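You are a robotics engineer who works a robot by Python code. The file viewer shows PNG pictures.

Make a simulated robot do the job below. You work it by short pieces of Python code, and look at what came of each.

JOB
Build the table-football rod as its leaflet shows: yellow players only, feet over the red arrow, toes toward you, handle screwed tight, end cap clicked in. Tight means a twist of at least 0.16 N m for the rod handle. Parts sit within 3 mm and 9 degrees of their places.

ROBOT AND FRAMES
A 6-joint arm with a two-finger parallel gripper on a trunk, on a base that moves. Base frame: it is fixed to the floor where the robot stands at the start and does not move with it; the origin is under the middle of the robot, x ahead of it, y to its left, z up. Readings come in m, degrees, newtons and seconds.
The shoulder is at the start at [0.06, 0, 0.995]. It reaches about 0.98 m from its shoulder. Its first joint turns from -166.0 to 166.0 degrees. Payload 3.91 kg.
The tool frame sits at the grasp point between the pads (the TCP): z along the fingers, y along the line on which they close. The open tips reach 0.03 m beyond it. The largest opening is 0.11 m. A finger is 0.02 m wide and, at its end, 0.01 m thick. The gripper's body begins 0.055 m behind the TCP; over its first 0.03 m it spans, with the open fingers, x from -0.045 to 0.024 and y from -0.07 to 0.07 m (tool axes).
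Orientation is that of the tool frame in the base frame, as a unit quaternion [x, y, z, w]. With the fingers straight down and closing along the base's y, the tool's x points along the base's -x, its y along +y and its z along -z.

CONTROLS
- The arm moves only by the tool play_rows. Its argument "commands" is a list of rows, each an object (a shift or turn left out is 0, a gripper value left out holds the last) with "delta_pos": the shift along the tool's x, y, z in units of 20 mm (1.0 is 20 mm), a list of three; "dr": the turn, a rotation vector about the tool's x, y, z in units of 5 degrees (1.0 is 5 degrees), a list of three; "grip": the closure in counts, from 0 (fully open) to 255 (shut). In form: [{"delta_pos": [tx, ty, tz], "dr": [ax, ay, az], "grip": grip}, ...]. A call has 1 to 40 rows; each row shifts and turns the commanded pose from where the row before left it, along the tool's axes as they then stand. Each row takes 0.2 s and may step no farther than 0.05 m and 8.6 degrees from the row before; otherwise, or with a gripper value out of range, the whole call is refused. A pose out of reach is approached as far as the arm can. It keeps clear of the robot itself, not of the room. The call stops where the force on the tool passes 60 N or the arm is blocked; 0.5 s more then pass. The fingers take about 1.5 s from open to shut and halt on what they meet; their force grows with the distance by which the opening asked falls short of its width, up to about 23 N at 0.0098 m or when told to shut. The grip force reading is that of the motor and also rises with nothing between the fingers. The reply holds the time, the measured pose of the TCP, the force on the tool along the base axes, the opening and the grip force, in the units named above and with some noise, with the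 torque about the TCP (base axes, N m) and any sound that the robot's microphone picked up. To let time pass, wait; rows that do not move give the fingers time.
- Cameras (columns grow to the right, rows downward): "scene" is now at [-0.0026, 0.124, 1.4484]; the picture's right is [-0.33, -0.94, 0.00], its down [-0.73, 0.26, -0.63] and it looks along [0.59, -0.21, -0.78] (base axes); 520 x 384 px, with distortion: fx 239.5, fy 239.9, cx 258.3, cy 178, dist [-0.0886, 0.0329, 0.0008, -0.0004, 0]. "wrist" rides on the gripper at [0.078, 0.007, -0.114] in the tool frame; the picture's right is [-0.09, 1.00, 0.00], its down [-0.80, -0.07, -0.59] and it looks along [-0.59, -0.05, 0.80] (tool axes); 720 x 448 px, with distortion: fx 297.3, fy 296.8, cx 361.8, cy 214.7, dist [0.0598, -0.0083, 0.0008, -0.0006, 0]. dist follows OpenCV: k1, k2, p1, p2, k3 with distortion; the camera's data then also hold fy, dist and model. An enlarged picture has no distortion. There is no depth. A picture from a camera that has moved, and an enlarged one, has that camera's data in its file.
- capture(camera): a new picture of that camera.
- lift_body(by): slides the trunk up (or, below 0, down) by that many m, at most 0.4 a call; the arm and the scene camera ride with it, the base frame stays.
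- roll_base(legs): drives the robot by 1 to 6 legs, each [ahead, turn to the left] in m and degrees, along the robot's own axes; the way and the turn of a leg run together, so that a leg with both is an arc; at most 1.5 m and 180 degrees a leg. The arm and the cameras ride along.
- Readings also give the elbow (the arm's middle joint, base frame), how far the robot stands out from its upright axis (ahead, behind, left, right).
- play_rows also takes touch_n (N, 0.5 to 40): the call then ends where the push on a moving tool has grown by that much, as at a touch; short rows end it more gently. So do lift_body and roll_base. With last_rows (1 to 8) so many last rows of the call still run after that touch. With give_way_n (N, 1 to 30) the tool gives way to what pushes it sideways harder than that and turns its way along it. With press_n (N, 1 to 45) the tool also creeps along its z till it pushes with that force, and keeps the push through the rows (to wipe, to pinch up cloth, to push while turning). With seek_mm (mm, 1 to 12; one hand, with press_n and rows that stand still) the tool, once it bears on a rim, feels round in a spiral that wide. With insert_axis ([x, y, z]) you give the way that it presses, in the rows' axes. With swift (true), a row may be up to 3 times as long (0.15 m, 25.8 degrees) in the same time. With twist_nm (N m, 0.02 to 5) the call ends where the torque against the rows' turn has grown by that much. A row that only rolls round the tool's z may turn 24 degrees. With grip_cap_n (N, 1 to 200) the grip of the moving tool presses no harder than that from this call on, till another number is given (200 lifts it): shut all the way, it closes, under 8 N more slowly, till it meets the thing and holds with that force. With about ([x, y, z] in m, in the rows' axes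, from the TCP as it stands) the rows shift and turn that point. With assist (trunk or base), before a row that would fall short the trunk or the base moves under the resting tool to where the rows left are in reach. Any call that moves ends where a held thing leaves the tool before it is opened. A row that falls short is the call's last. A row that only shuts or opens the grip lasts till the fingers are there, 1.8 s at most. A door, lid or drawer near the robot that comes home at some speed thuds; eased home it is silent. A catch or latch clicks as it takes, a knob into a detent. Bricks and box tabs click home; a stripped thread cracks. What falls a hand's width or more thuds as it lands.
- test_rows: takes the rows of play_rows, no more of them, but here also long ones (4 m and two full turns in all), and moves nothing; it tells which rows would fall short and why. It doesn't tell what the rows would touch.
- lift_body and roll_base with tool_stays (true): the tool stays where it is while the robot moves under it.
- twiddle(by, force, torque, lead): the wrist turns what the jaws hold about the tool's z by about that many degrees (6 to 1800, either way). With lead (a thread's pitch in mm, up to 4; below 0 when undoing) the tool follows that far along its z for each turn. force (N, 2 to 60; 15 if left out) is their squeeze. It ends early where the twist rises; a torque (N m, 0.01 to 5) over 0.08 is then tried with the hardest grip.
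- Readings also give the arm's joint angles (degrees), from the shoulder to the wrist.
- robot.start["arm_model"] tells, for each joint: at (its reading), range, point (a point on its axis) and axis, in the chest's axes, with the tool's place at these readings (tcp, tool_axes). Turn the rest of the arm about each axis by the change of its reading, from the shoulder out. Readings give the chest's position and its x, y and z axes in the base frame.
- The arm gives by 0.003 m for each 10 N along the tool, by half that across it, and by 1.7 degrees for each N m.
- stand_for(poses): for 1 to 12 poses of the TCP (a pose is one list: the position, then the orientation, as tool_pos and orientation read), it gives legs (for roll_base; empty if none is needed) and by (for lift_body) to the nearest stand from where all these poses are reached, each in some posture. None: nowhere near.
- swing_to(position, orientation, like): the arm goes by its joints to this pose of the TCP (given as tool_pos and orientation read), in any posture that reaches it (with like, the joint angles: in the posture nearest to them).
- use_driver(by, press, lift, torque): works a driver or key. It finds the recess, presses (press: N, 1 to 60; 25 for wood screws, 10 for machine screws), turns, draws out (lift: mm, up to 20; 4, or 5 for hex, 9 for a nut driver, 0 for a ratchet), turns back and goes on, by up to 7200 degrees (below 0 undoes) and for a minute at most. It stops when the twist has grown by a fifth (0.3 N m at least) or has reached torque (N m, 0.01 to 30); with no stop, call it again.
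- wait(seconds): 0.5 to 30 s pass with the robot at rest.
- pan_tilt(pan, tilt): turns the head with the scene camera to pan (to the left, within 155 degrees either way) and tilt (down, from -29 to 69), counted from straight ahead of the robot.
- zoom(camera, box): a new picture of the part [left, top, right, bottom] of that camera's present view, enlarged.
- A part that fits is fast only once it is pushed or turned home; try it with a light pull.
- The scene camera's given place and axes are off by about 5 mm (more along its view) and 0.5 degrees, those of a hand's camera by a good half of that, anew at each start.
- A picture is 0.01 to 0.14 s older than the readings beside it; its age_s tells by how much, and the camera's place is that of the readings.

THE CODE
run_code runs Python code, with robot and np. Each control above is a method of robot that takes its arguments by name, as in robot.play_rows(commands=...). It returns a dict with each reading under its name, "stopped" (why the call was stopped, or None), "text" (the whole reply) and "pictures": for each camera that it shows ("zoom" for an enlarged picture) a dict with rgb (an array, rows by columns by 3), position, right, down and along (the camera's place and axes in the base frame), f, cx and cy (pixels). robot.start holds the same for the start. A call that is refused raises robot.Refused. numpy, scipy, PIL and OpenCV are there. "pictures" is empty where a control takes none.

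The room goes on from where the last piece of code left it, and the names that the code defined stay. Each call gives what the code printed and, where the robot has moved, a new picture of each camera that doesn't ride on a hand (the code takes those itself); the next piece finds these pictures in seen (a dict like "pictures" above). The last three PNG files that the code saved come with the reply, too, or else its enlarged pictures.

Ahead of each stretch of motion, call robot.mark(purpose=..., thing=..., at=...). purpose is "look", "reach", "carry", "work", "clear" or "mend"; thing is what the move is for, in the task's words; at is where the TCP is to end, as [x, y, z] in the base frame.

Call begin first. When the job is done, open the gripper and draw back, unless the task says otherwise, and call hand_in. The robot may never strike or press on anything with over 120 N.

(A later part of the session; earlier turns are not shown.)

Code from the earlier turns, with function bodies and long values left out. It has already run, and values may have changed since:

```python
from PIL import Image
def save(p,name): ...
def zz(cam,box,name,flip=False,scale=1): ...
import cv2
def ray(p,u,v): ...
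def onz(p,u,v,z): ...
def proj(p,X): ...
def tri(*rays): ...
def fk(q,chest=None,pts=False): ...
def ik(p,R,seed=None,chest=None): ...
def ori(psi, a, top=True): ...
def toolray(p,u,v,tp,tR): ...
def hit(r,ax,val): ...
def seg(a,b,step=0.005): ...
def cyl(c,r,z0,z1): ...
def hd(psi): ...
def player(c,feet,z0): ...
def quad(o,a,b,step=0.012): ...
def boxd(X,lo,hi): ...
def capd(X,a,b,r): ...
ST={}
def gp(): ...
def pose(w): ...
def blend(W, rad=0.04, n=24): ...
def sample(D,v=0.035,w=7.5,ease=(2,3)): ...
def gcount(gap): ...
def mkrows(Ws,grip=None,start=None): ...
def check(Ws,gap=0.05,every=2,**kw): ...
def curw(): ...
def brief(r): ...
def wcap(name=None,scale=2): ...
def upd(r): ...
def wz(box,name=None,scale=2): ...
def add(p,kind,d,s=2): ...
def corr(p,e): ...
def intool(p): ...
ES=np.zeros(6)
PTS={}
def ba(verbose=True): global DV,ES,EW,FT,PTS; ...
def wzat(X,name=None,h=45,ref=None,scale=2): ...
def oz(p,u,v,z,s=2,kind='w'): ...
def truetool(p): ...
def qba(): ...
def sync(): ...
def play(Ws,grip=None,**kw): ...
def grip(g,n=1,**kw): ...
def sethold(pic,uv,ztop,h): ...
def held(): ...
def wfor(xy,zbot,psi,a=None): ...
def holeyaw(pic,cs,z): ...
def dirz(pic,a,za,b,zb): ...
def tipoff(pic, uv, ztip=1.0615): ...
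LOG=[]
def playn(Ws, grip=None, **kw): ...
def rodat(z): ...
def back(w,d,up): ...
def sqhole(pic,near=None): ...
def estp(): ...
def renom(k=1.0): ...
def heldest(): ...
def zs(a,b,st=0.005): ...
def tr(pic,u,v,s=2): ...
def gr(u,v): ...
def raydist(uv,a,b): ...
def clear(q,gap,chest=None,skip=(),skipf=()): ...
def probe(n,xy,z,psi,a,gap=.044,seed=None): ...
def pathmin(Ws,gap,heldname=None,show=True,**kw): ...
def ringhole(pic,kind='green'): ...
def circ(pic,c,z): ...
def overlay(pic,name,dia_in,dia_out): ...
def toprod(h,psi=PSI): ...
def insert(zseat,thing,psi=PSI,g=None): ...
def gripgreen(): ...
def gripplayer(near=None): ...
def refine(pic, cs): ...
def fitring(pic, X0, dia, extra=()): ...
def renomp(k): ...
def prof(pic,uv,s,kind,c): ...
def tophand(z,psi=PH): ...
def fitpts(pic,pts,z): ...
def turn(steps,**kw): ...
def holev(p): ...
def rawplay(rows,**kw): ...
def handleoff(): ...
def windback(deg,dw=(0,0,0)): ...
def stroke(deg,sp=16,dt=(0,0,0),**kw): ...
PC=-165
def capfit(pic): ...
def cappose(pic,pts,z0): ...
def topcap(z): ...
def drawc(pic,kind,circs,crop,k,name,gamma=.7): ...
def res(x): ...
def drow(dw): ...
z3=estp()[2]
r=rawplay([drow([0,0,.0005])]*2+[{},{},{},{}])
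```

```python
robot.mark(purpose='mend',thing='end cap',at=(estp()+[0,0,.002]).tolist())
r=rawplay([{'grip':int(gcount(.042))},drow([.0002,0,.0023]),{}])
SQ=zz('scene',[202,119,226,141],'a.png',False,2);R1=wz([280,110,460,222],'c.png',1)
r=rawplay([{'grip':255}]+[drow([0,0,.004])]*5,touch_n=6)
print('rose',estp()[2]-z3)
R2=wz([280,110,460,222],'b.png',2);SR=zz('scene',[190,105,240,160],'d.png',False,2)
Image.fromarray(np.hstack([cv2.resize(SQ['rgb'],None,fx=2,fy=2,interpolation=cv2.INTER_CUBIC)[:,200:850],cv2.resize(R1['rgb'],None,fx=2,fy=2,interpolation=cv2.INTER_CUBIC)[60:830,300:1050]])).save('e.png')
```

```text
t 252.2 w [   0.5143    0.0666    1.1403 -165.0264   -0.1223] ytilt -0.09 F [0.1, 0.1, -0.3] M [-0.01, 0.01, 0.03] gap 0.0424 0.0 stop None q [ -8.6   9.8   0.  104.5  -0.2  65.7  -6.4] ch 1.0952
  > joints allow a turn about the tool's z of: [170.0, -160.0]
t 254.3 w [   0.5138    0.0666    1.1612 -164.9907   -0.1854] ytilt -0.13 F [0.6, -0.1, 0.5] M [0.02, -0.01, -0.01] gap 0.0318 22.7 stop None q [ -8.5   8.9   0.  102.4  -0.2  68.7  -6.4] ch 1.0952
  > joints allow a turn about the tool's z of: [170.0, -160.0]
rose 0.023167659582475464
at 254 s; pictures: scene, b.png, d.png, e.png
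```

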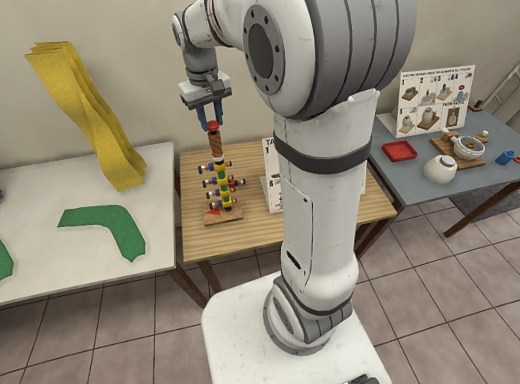

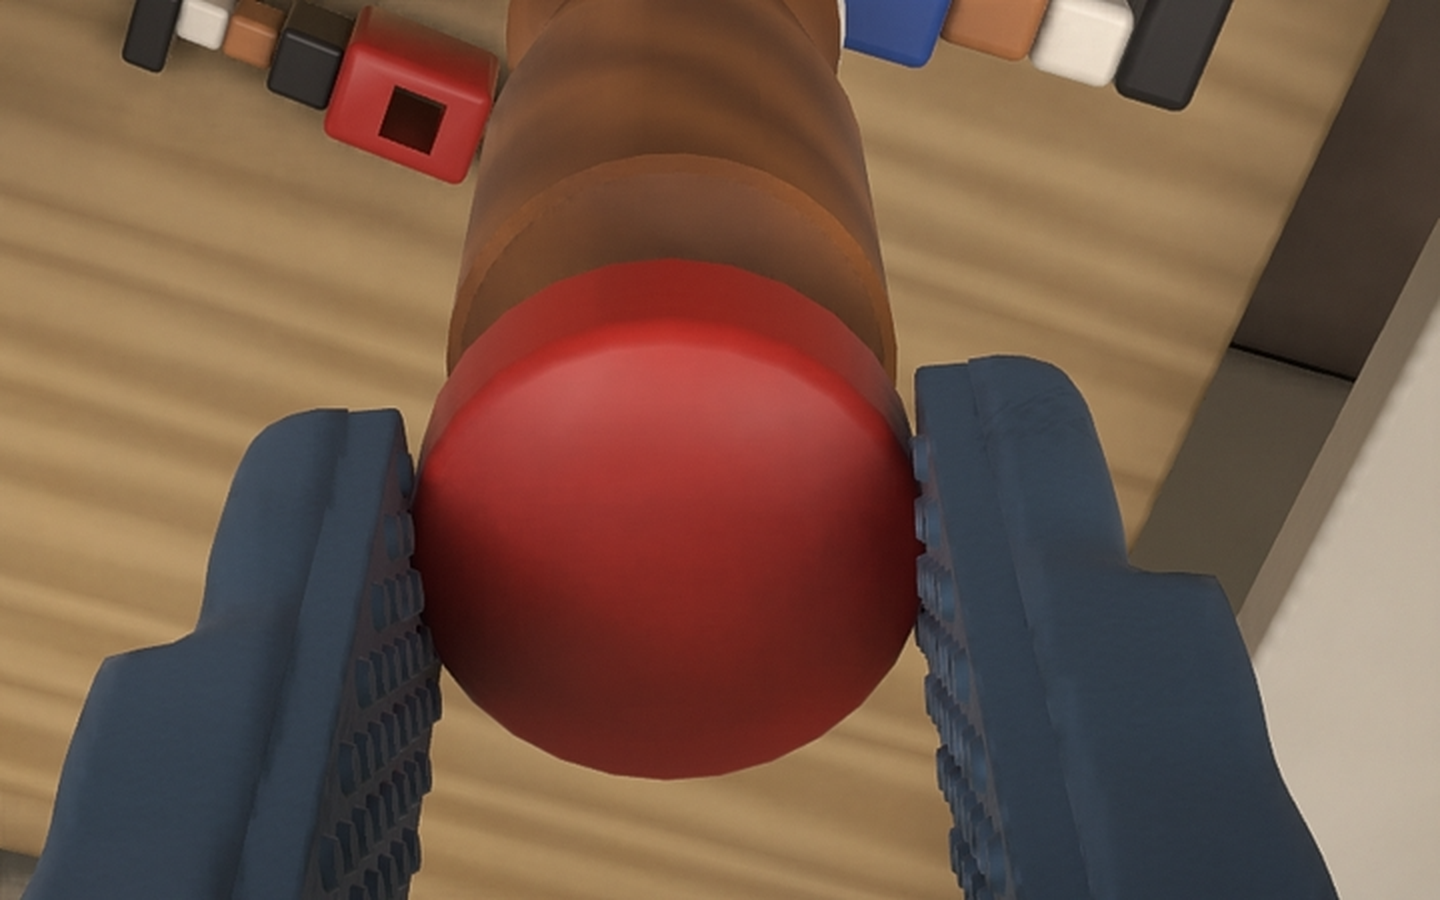

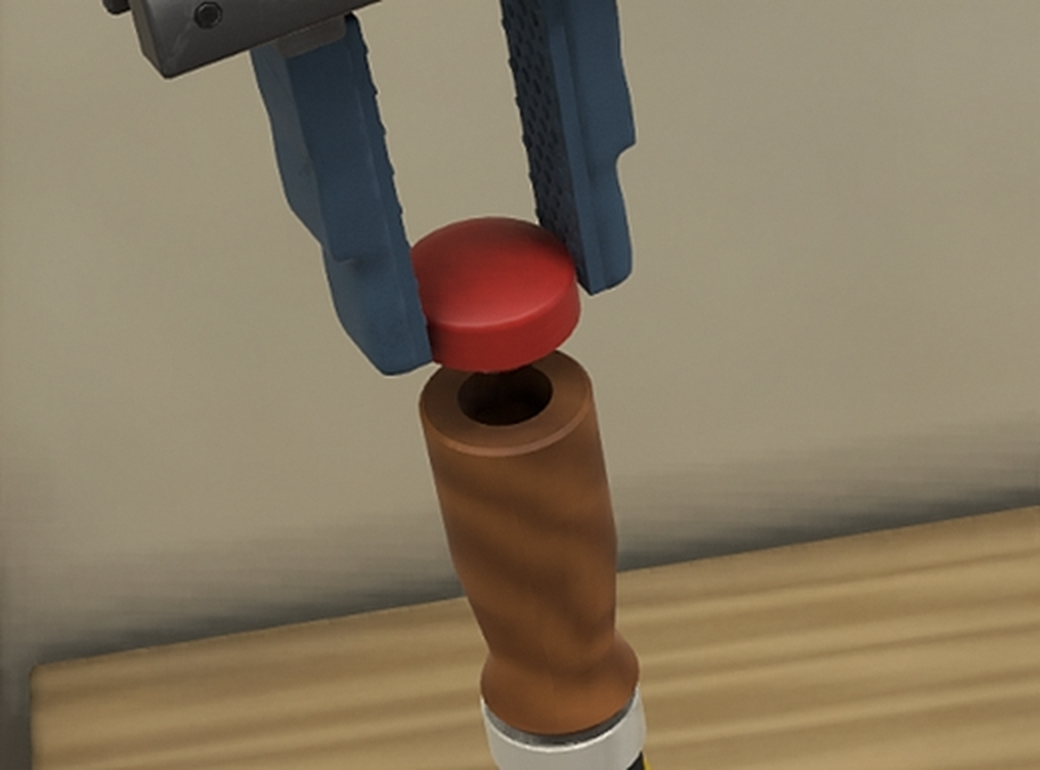

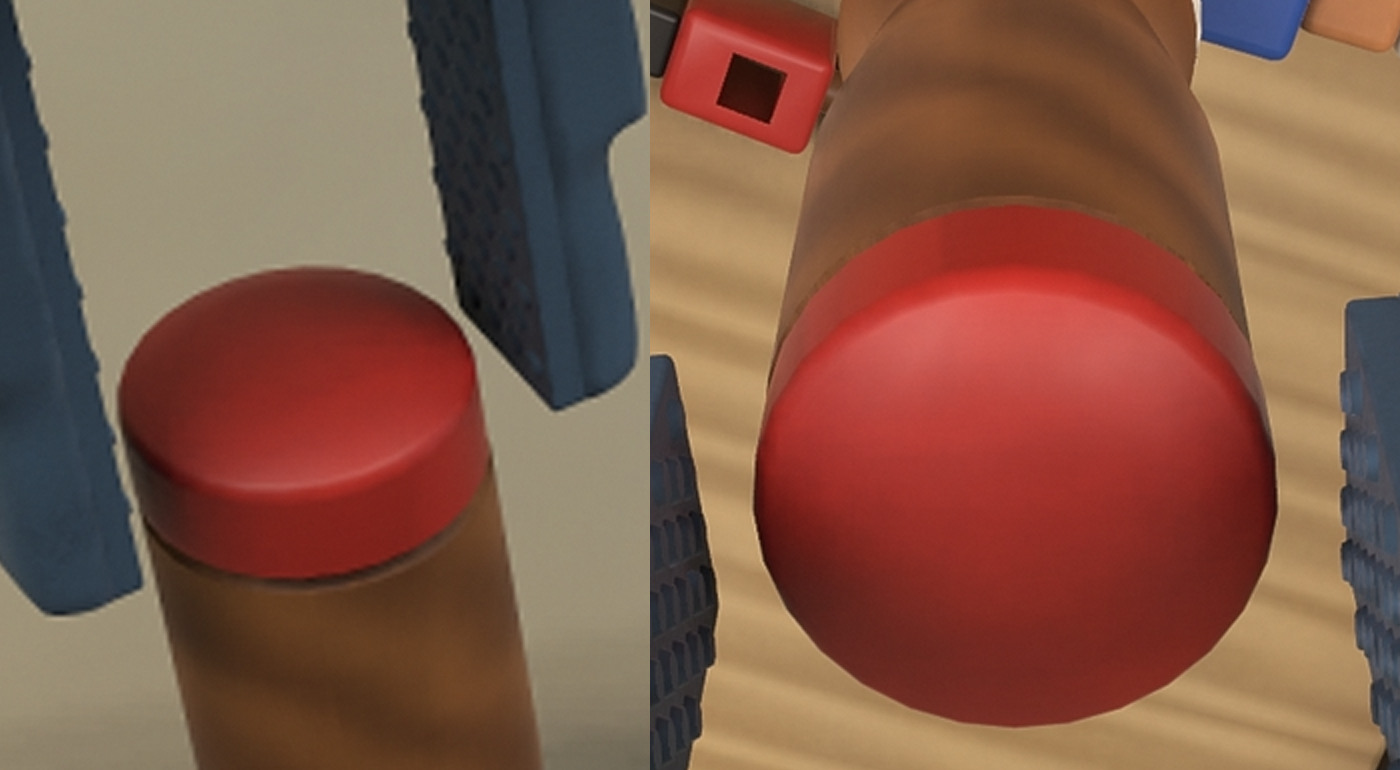

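```python
robot.mark(purpose='work',thing='end cap',at=(estp()-[0,0,.021]).tolist())
z4=estp()[2]
r=rawplay([drow([0,.0002,-.004])]+[drow([0,0,-.004])]+[drow([0,0,-.002])]*6+[drow([0,0,-.0012])]*7+[{},{}],touch_n=24)
print('sunk',z4-estp()[2])
R3=wz([280,110,460,222],'b.png',2);SQ=zz('scene',[202,119,226,141],'a.png',False,2)
```

```text
t 257.8 w [   0.514     0.0658    1.1399 -165.0625   -0.4521] ytilt -0.23 F [-0.2, -0.8, 17.9] M [0.0, 0.02, -0.02] gap 0.0318 22.8 stop None q [ -8.6   9.9   0.  104.5  -0.2  65.2  -6.4] ch 1.0956
  > mean force: [0.31, 0.19, 18.64]
  > joints allow a turn about the tool's z of: [170.0, -160.0]
  > heard: snap
sunk 0.021114942580522156
at 258 s; pictures: scene, b.png, a.png
```

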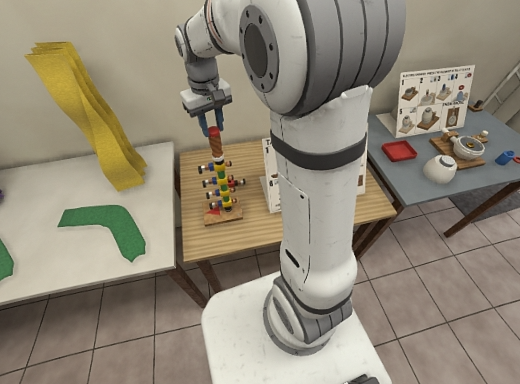

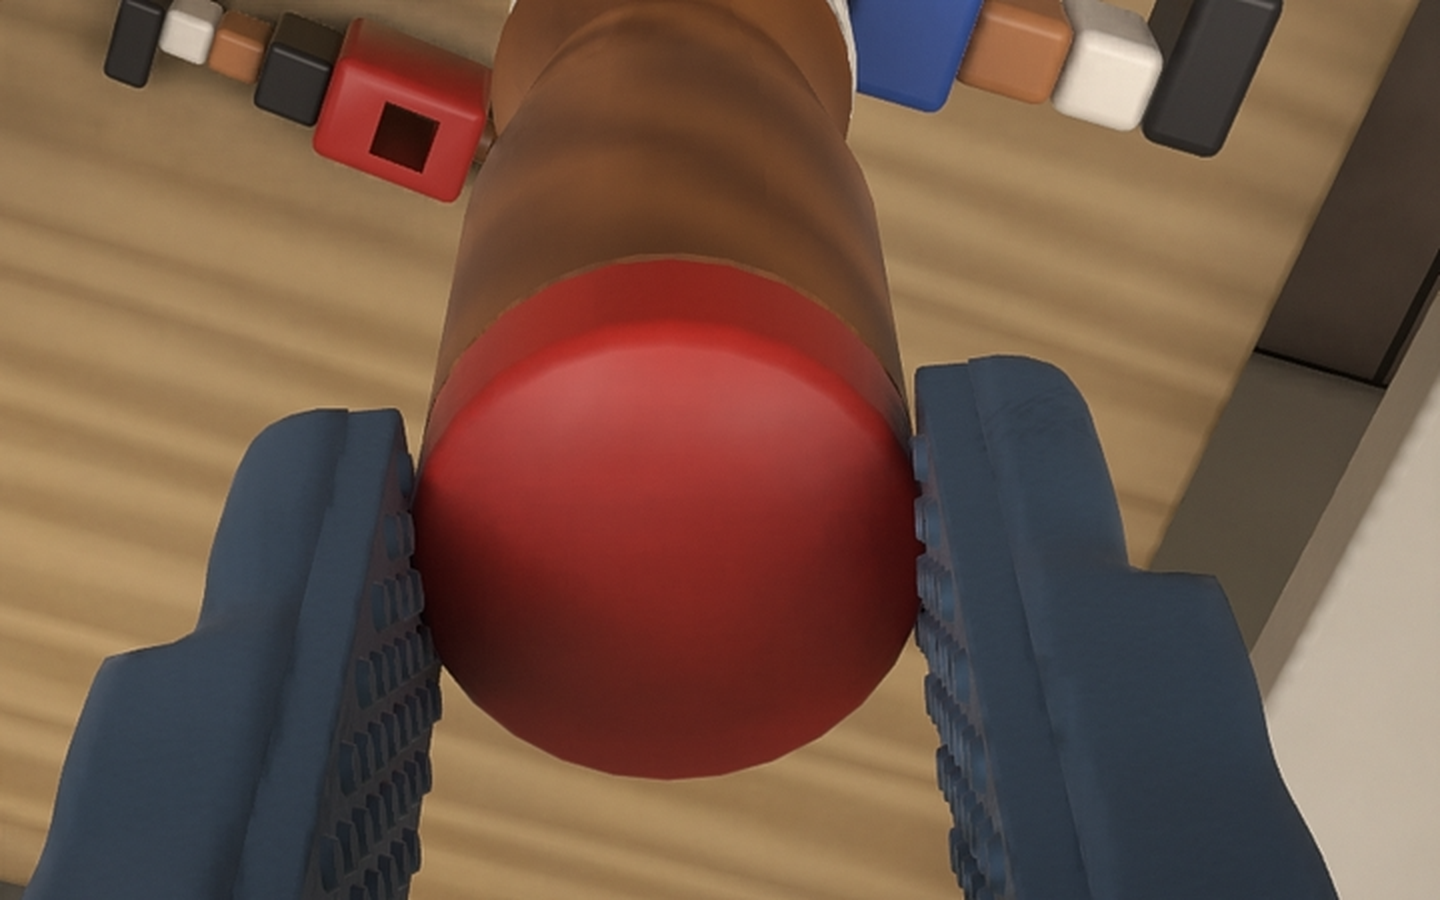

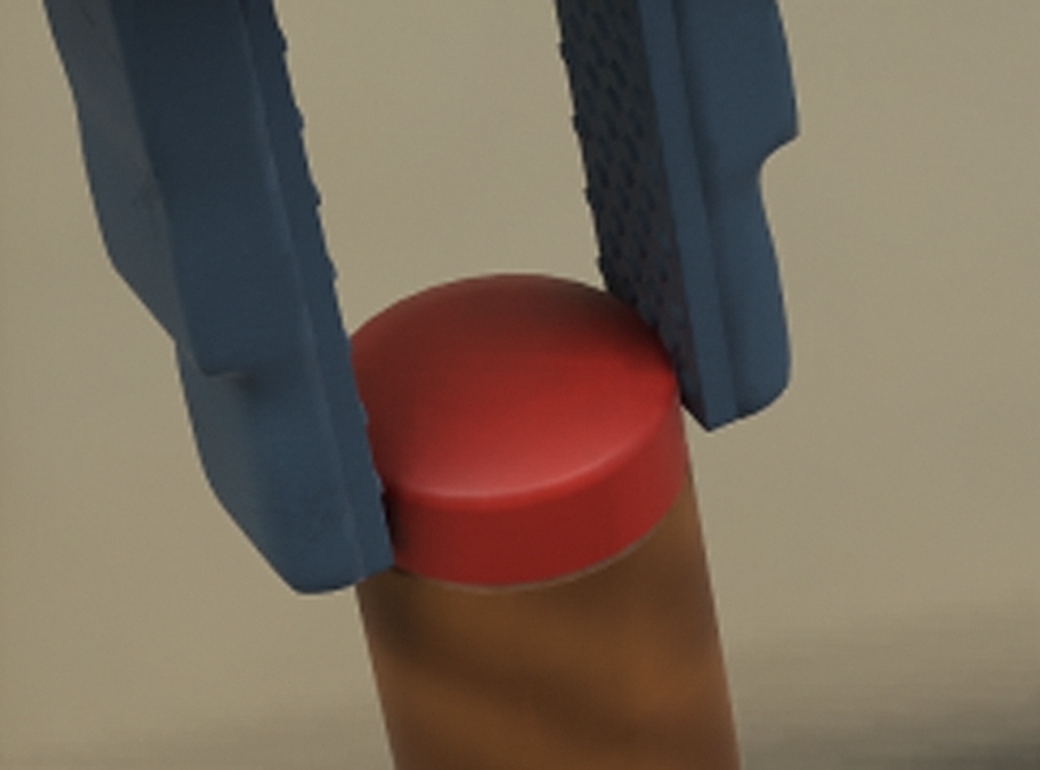

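```python
z5=estp()[2]
r=rawplay([drow([0,0,.002])]*3+[drow([0,0,.001])]*3+[{},{},{}])
print('rose',estp()[2]-z5)
SQ=zz('scene',[202,119,226,141],'a.png',False,2)
```

```text
t 259.7 w [   0.5145    0.0667    1.1399 -164.942    -0.2622] ytilt -0.2 F [3.0, -1.1, -3.0] M [-0.02, -0.09, 0.01] gap 0.0318 23.1 stop None q [ -8.6   9.7   0.  104.6  -0.2  65.4  -6.3] ch 1.0934
  > mean force: [2.04, -1.24, -2.52]
  > joints allow a turn about the tool's z of: [170.0, -160.0]
rose -0.00042816539654610963
at 260 s; pictures: scene, a.png
```

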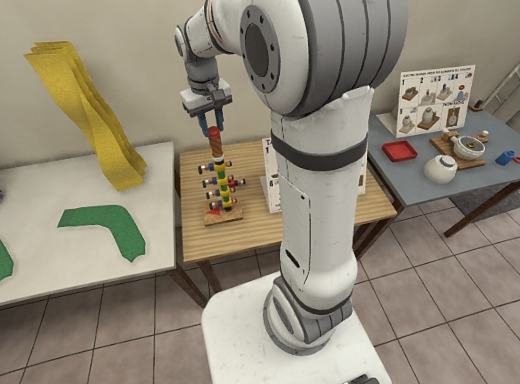

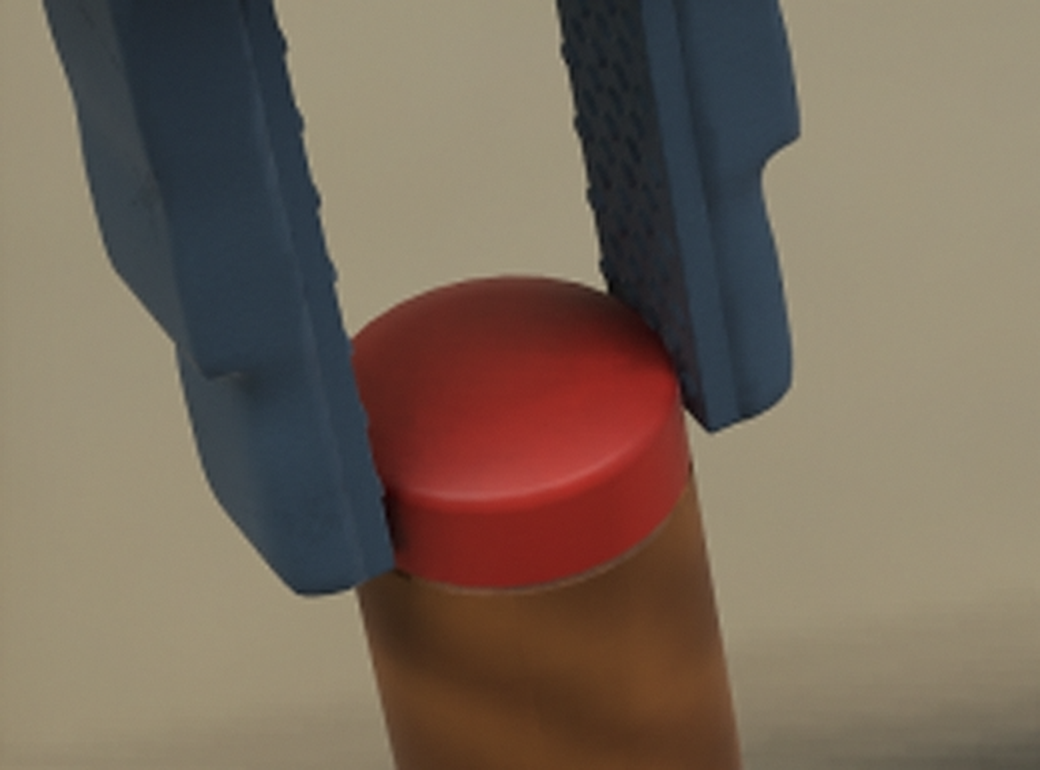

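```python
ST['nom']=(estp(),ST['R'].copy());w=curw();w[:3]+=estp()-ST['p'];w[4]=0
we=np.array([.44,-.04,1.22,PC,0])
robot.mark(purpose='clear',thing='table-football rod',at=pose(we)[0].tolist())
PATH=sample(blend([w,back(w,0,.06),we],.03),v=0.03,ease=(2,3))
rows=[{'grip':int(gcount(.05))}]+mkrows(PATH,grip=np.linspace(gcount(.06),0,len(PATH)),start=ST['nom'])
r=rawplay(rows)
SF=zz('scene',[170,118,275,230],'a.png',False,3);WF=wcap('b.png',2)
c=corr(SF,ES)
for n in ('red','tip','screw','lc'): print(n,proj(c,PTS[n])*3+1)
print([l for t in LOG for l in t.splitlines() if 'heard' in l])
```

```text
t 262.5 w [   0.4385   -0.0386    1.2207 -165.117     0.2669] ytilt 0.28 F [0.5, 0.1, 0.4] M [0.01, 0.0, -0.04] gap 0.1099 0.1 stop None q [  5.8  -3.4   0.  107.2   0.1  76.7 -20.9] ch 1.0941
  > joints allow a turn about the tool's z of: [190.0, -150.0]
red [859.052  654.0981]
tip [607.3568 978.209 ]
screw [952.0715 990.1039]
lc [1293.411   956.1835]
[]
at 263 s; pictures: scene, a.png, b.png
```

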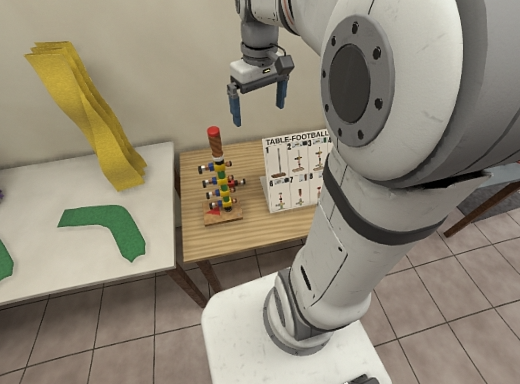

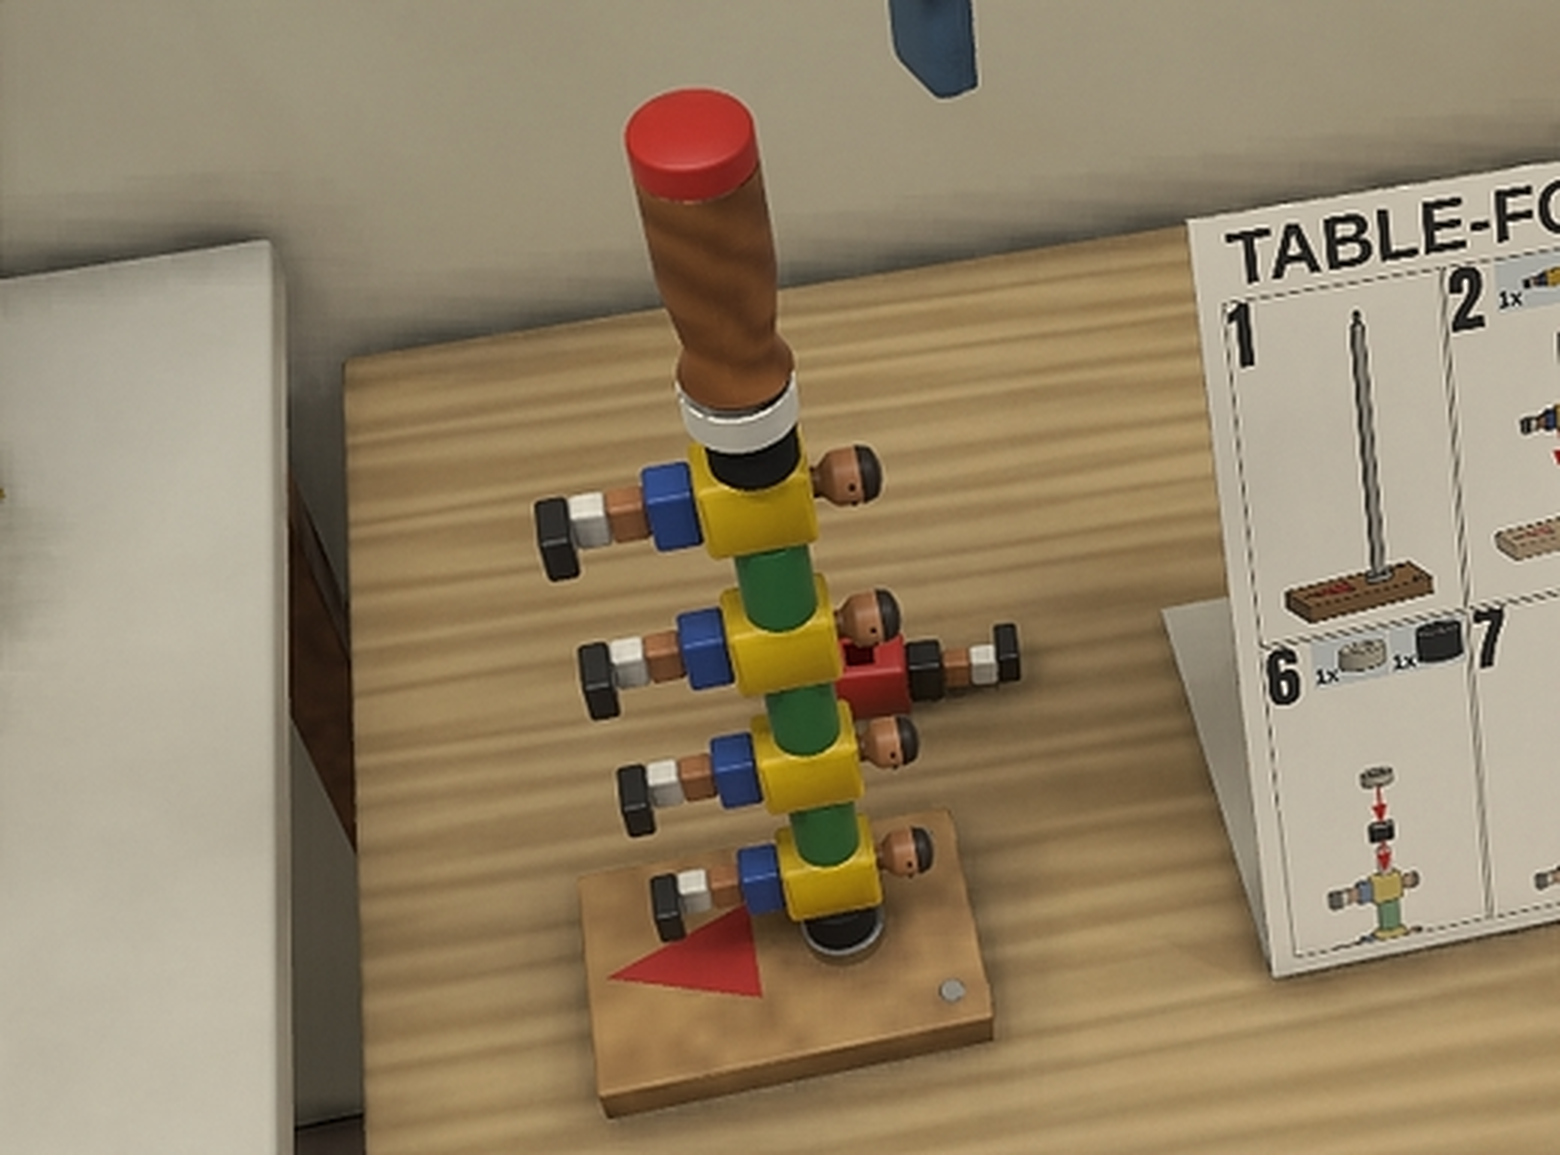

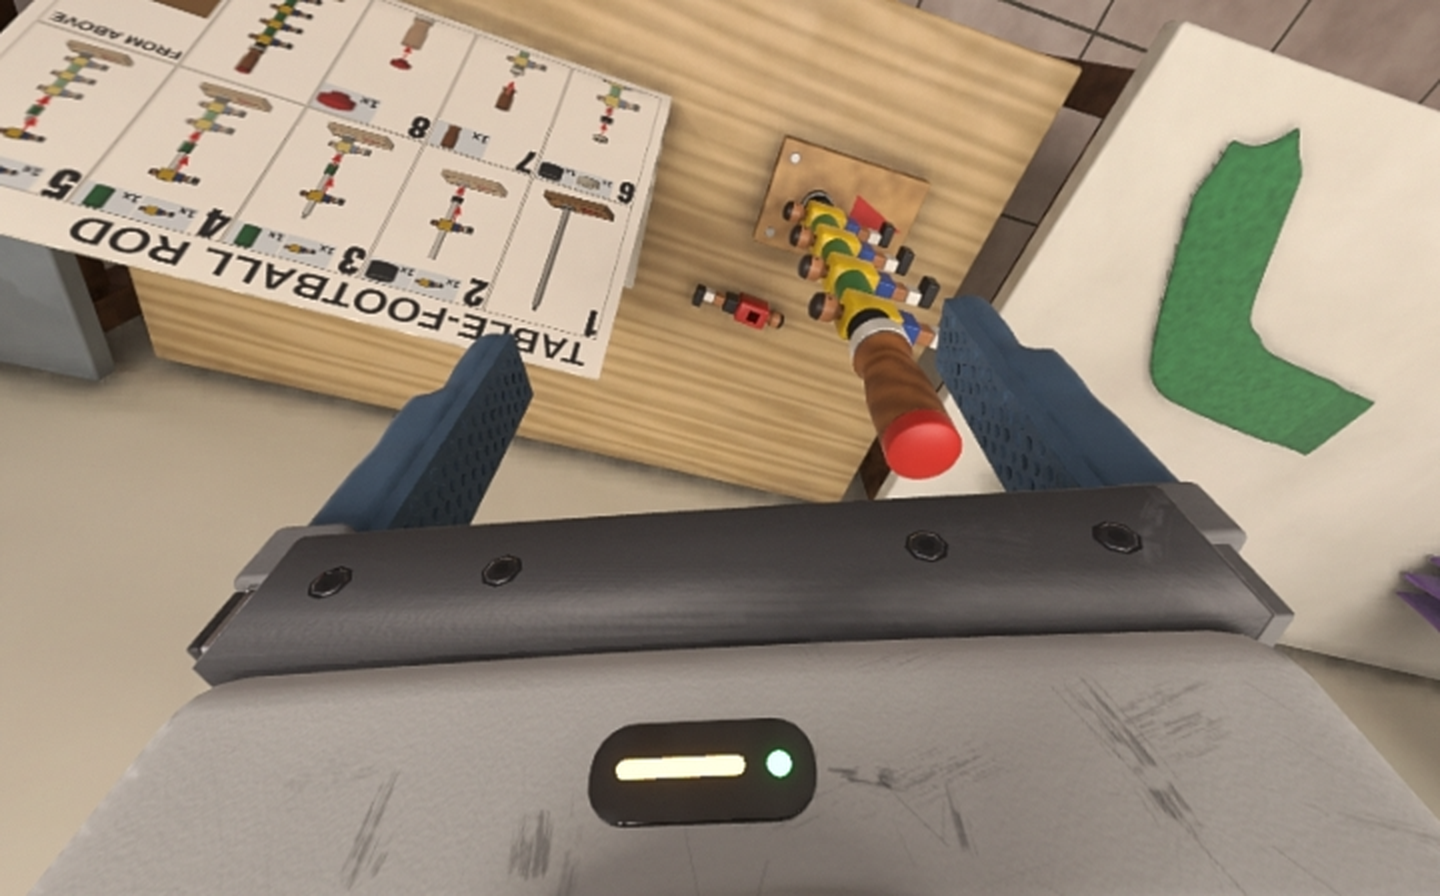

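Request:
hand_in()

```text
Handed in.
```

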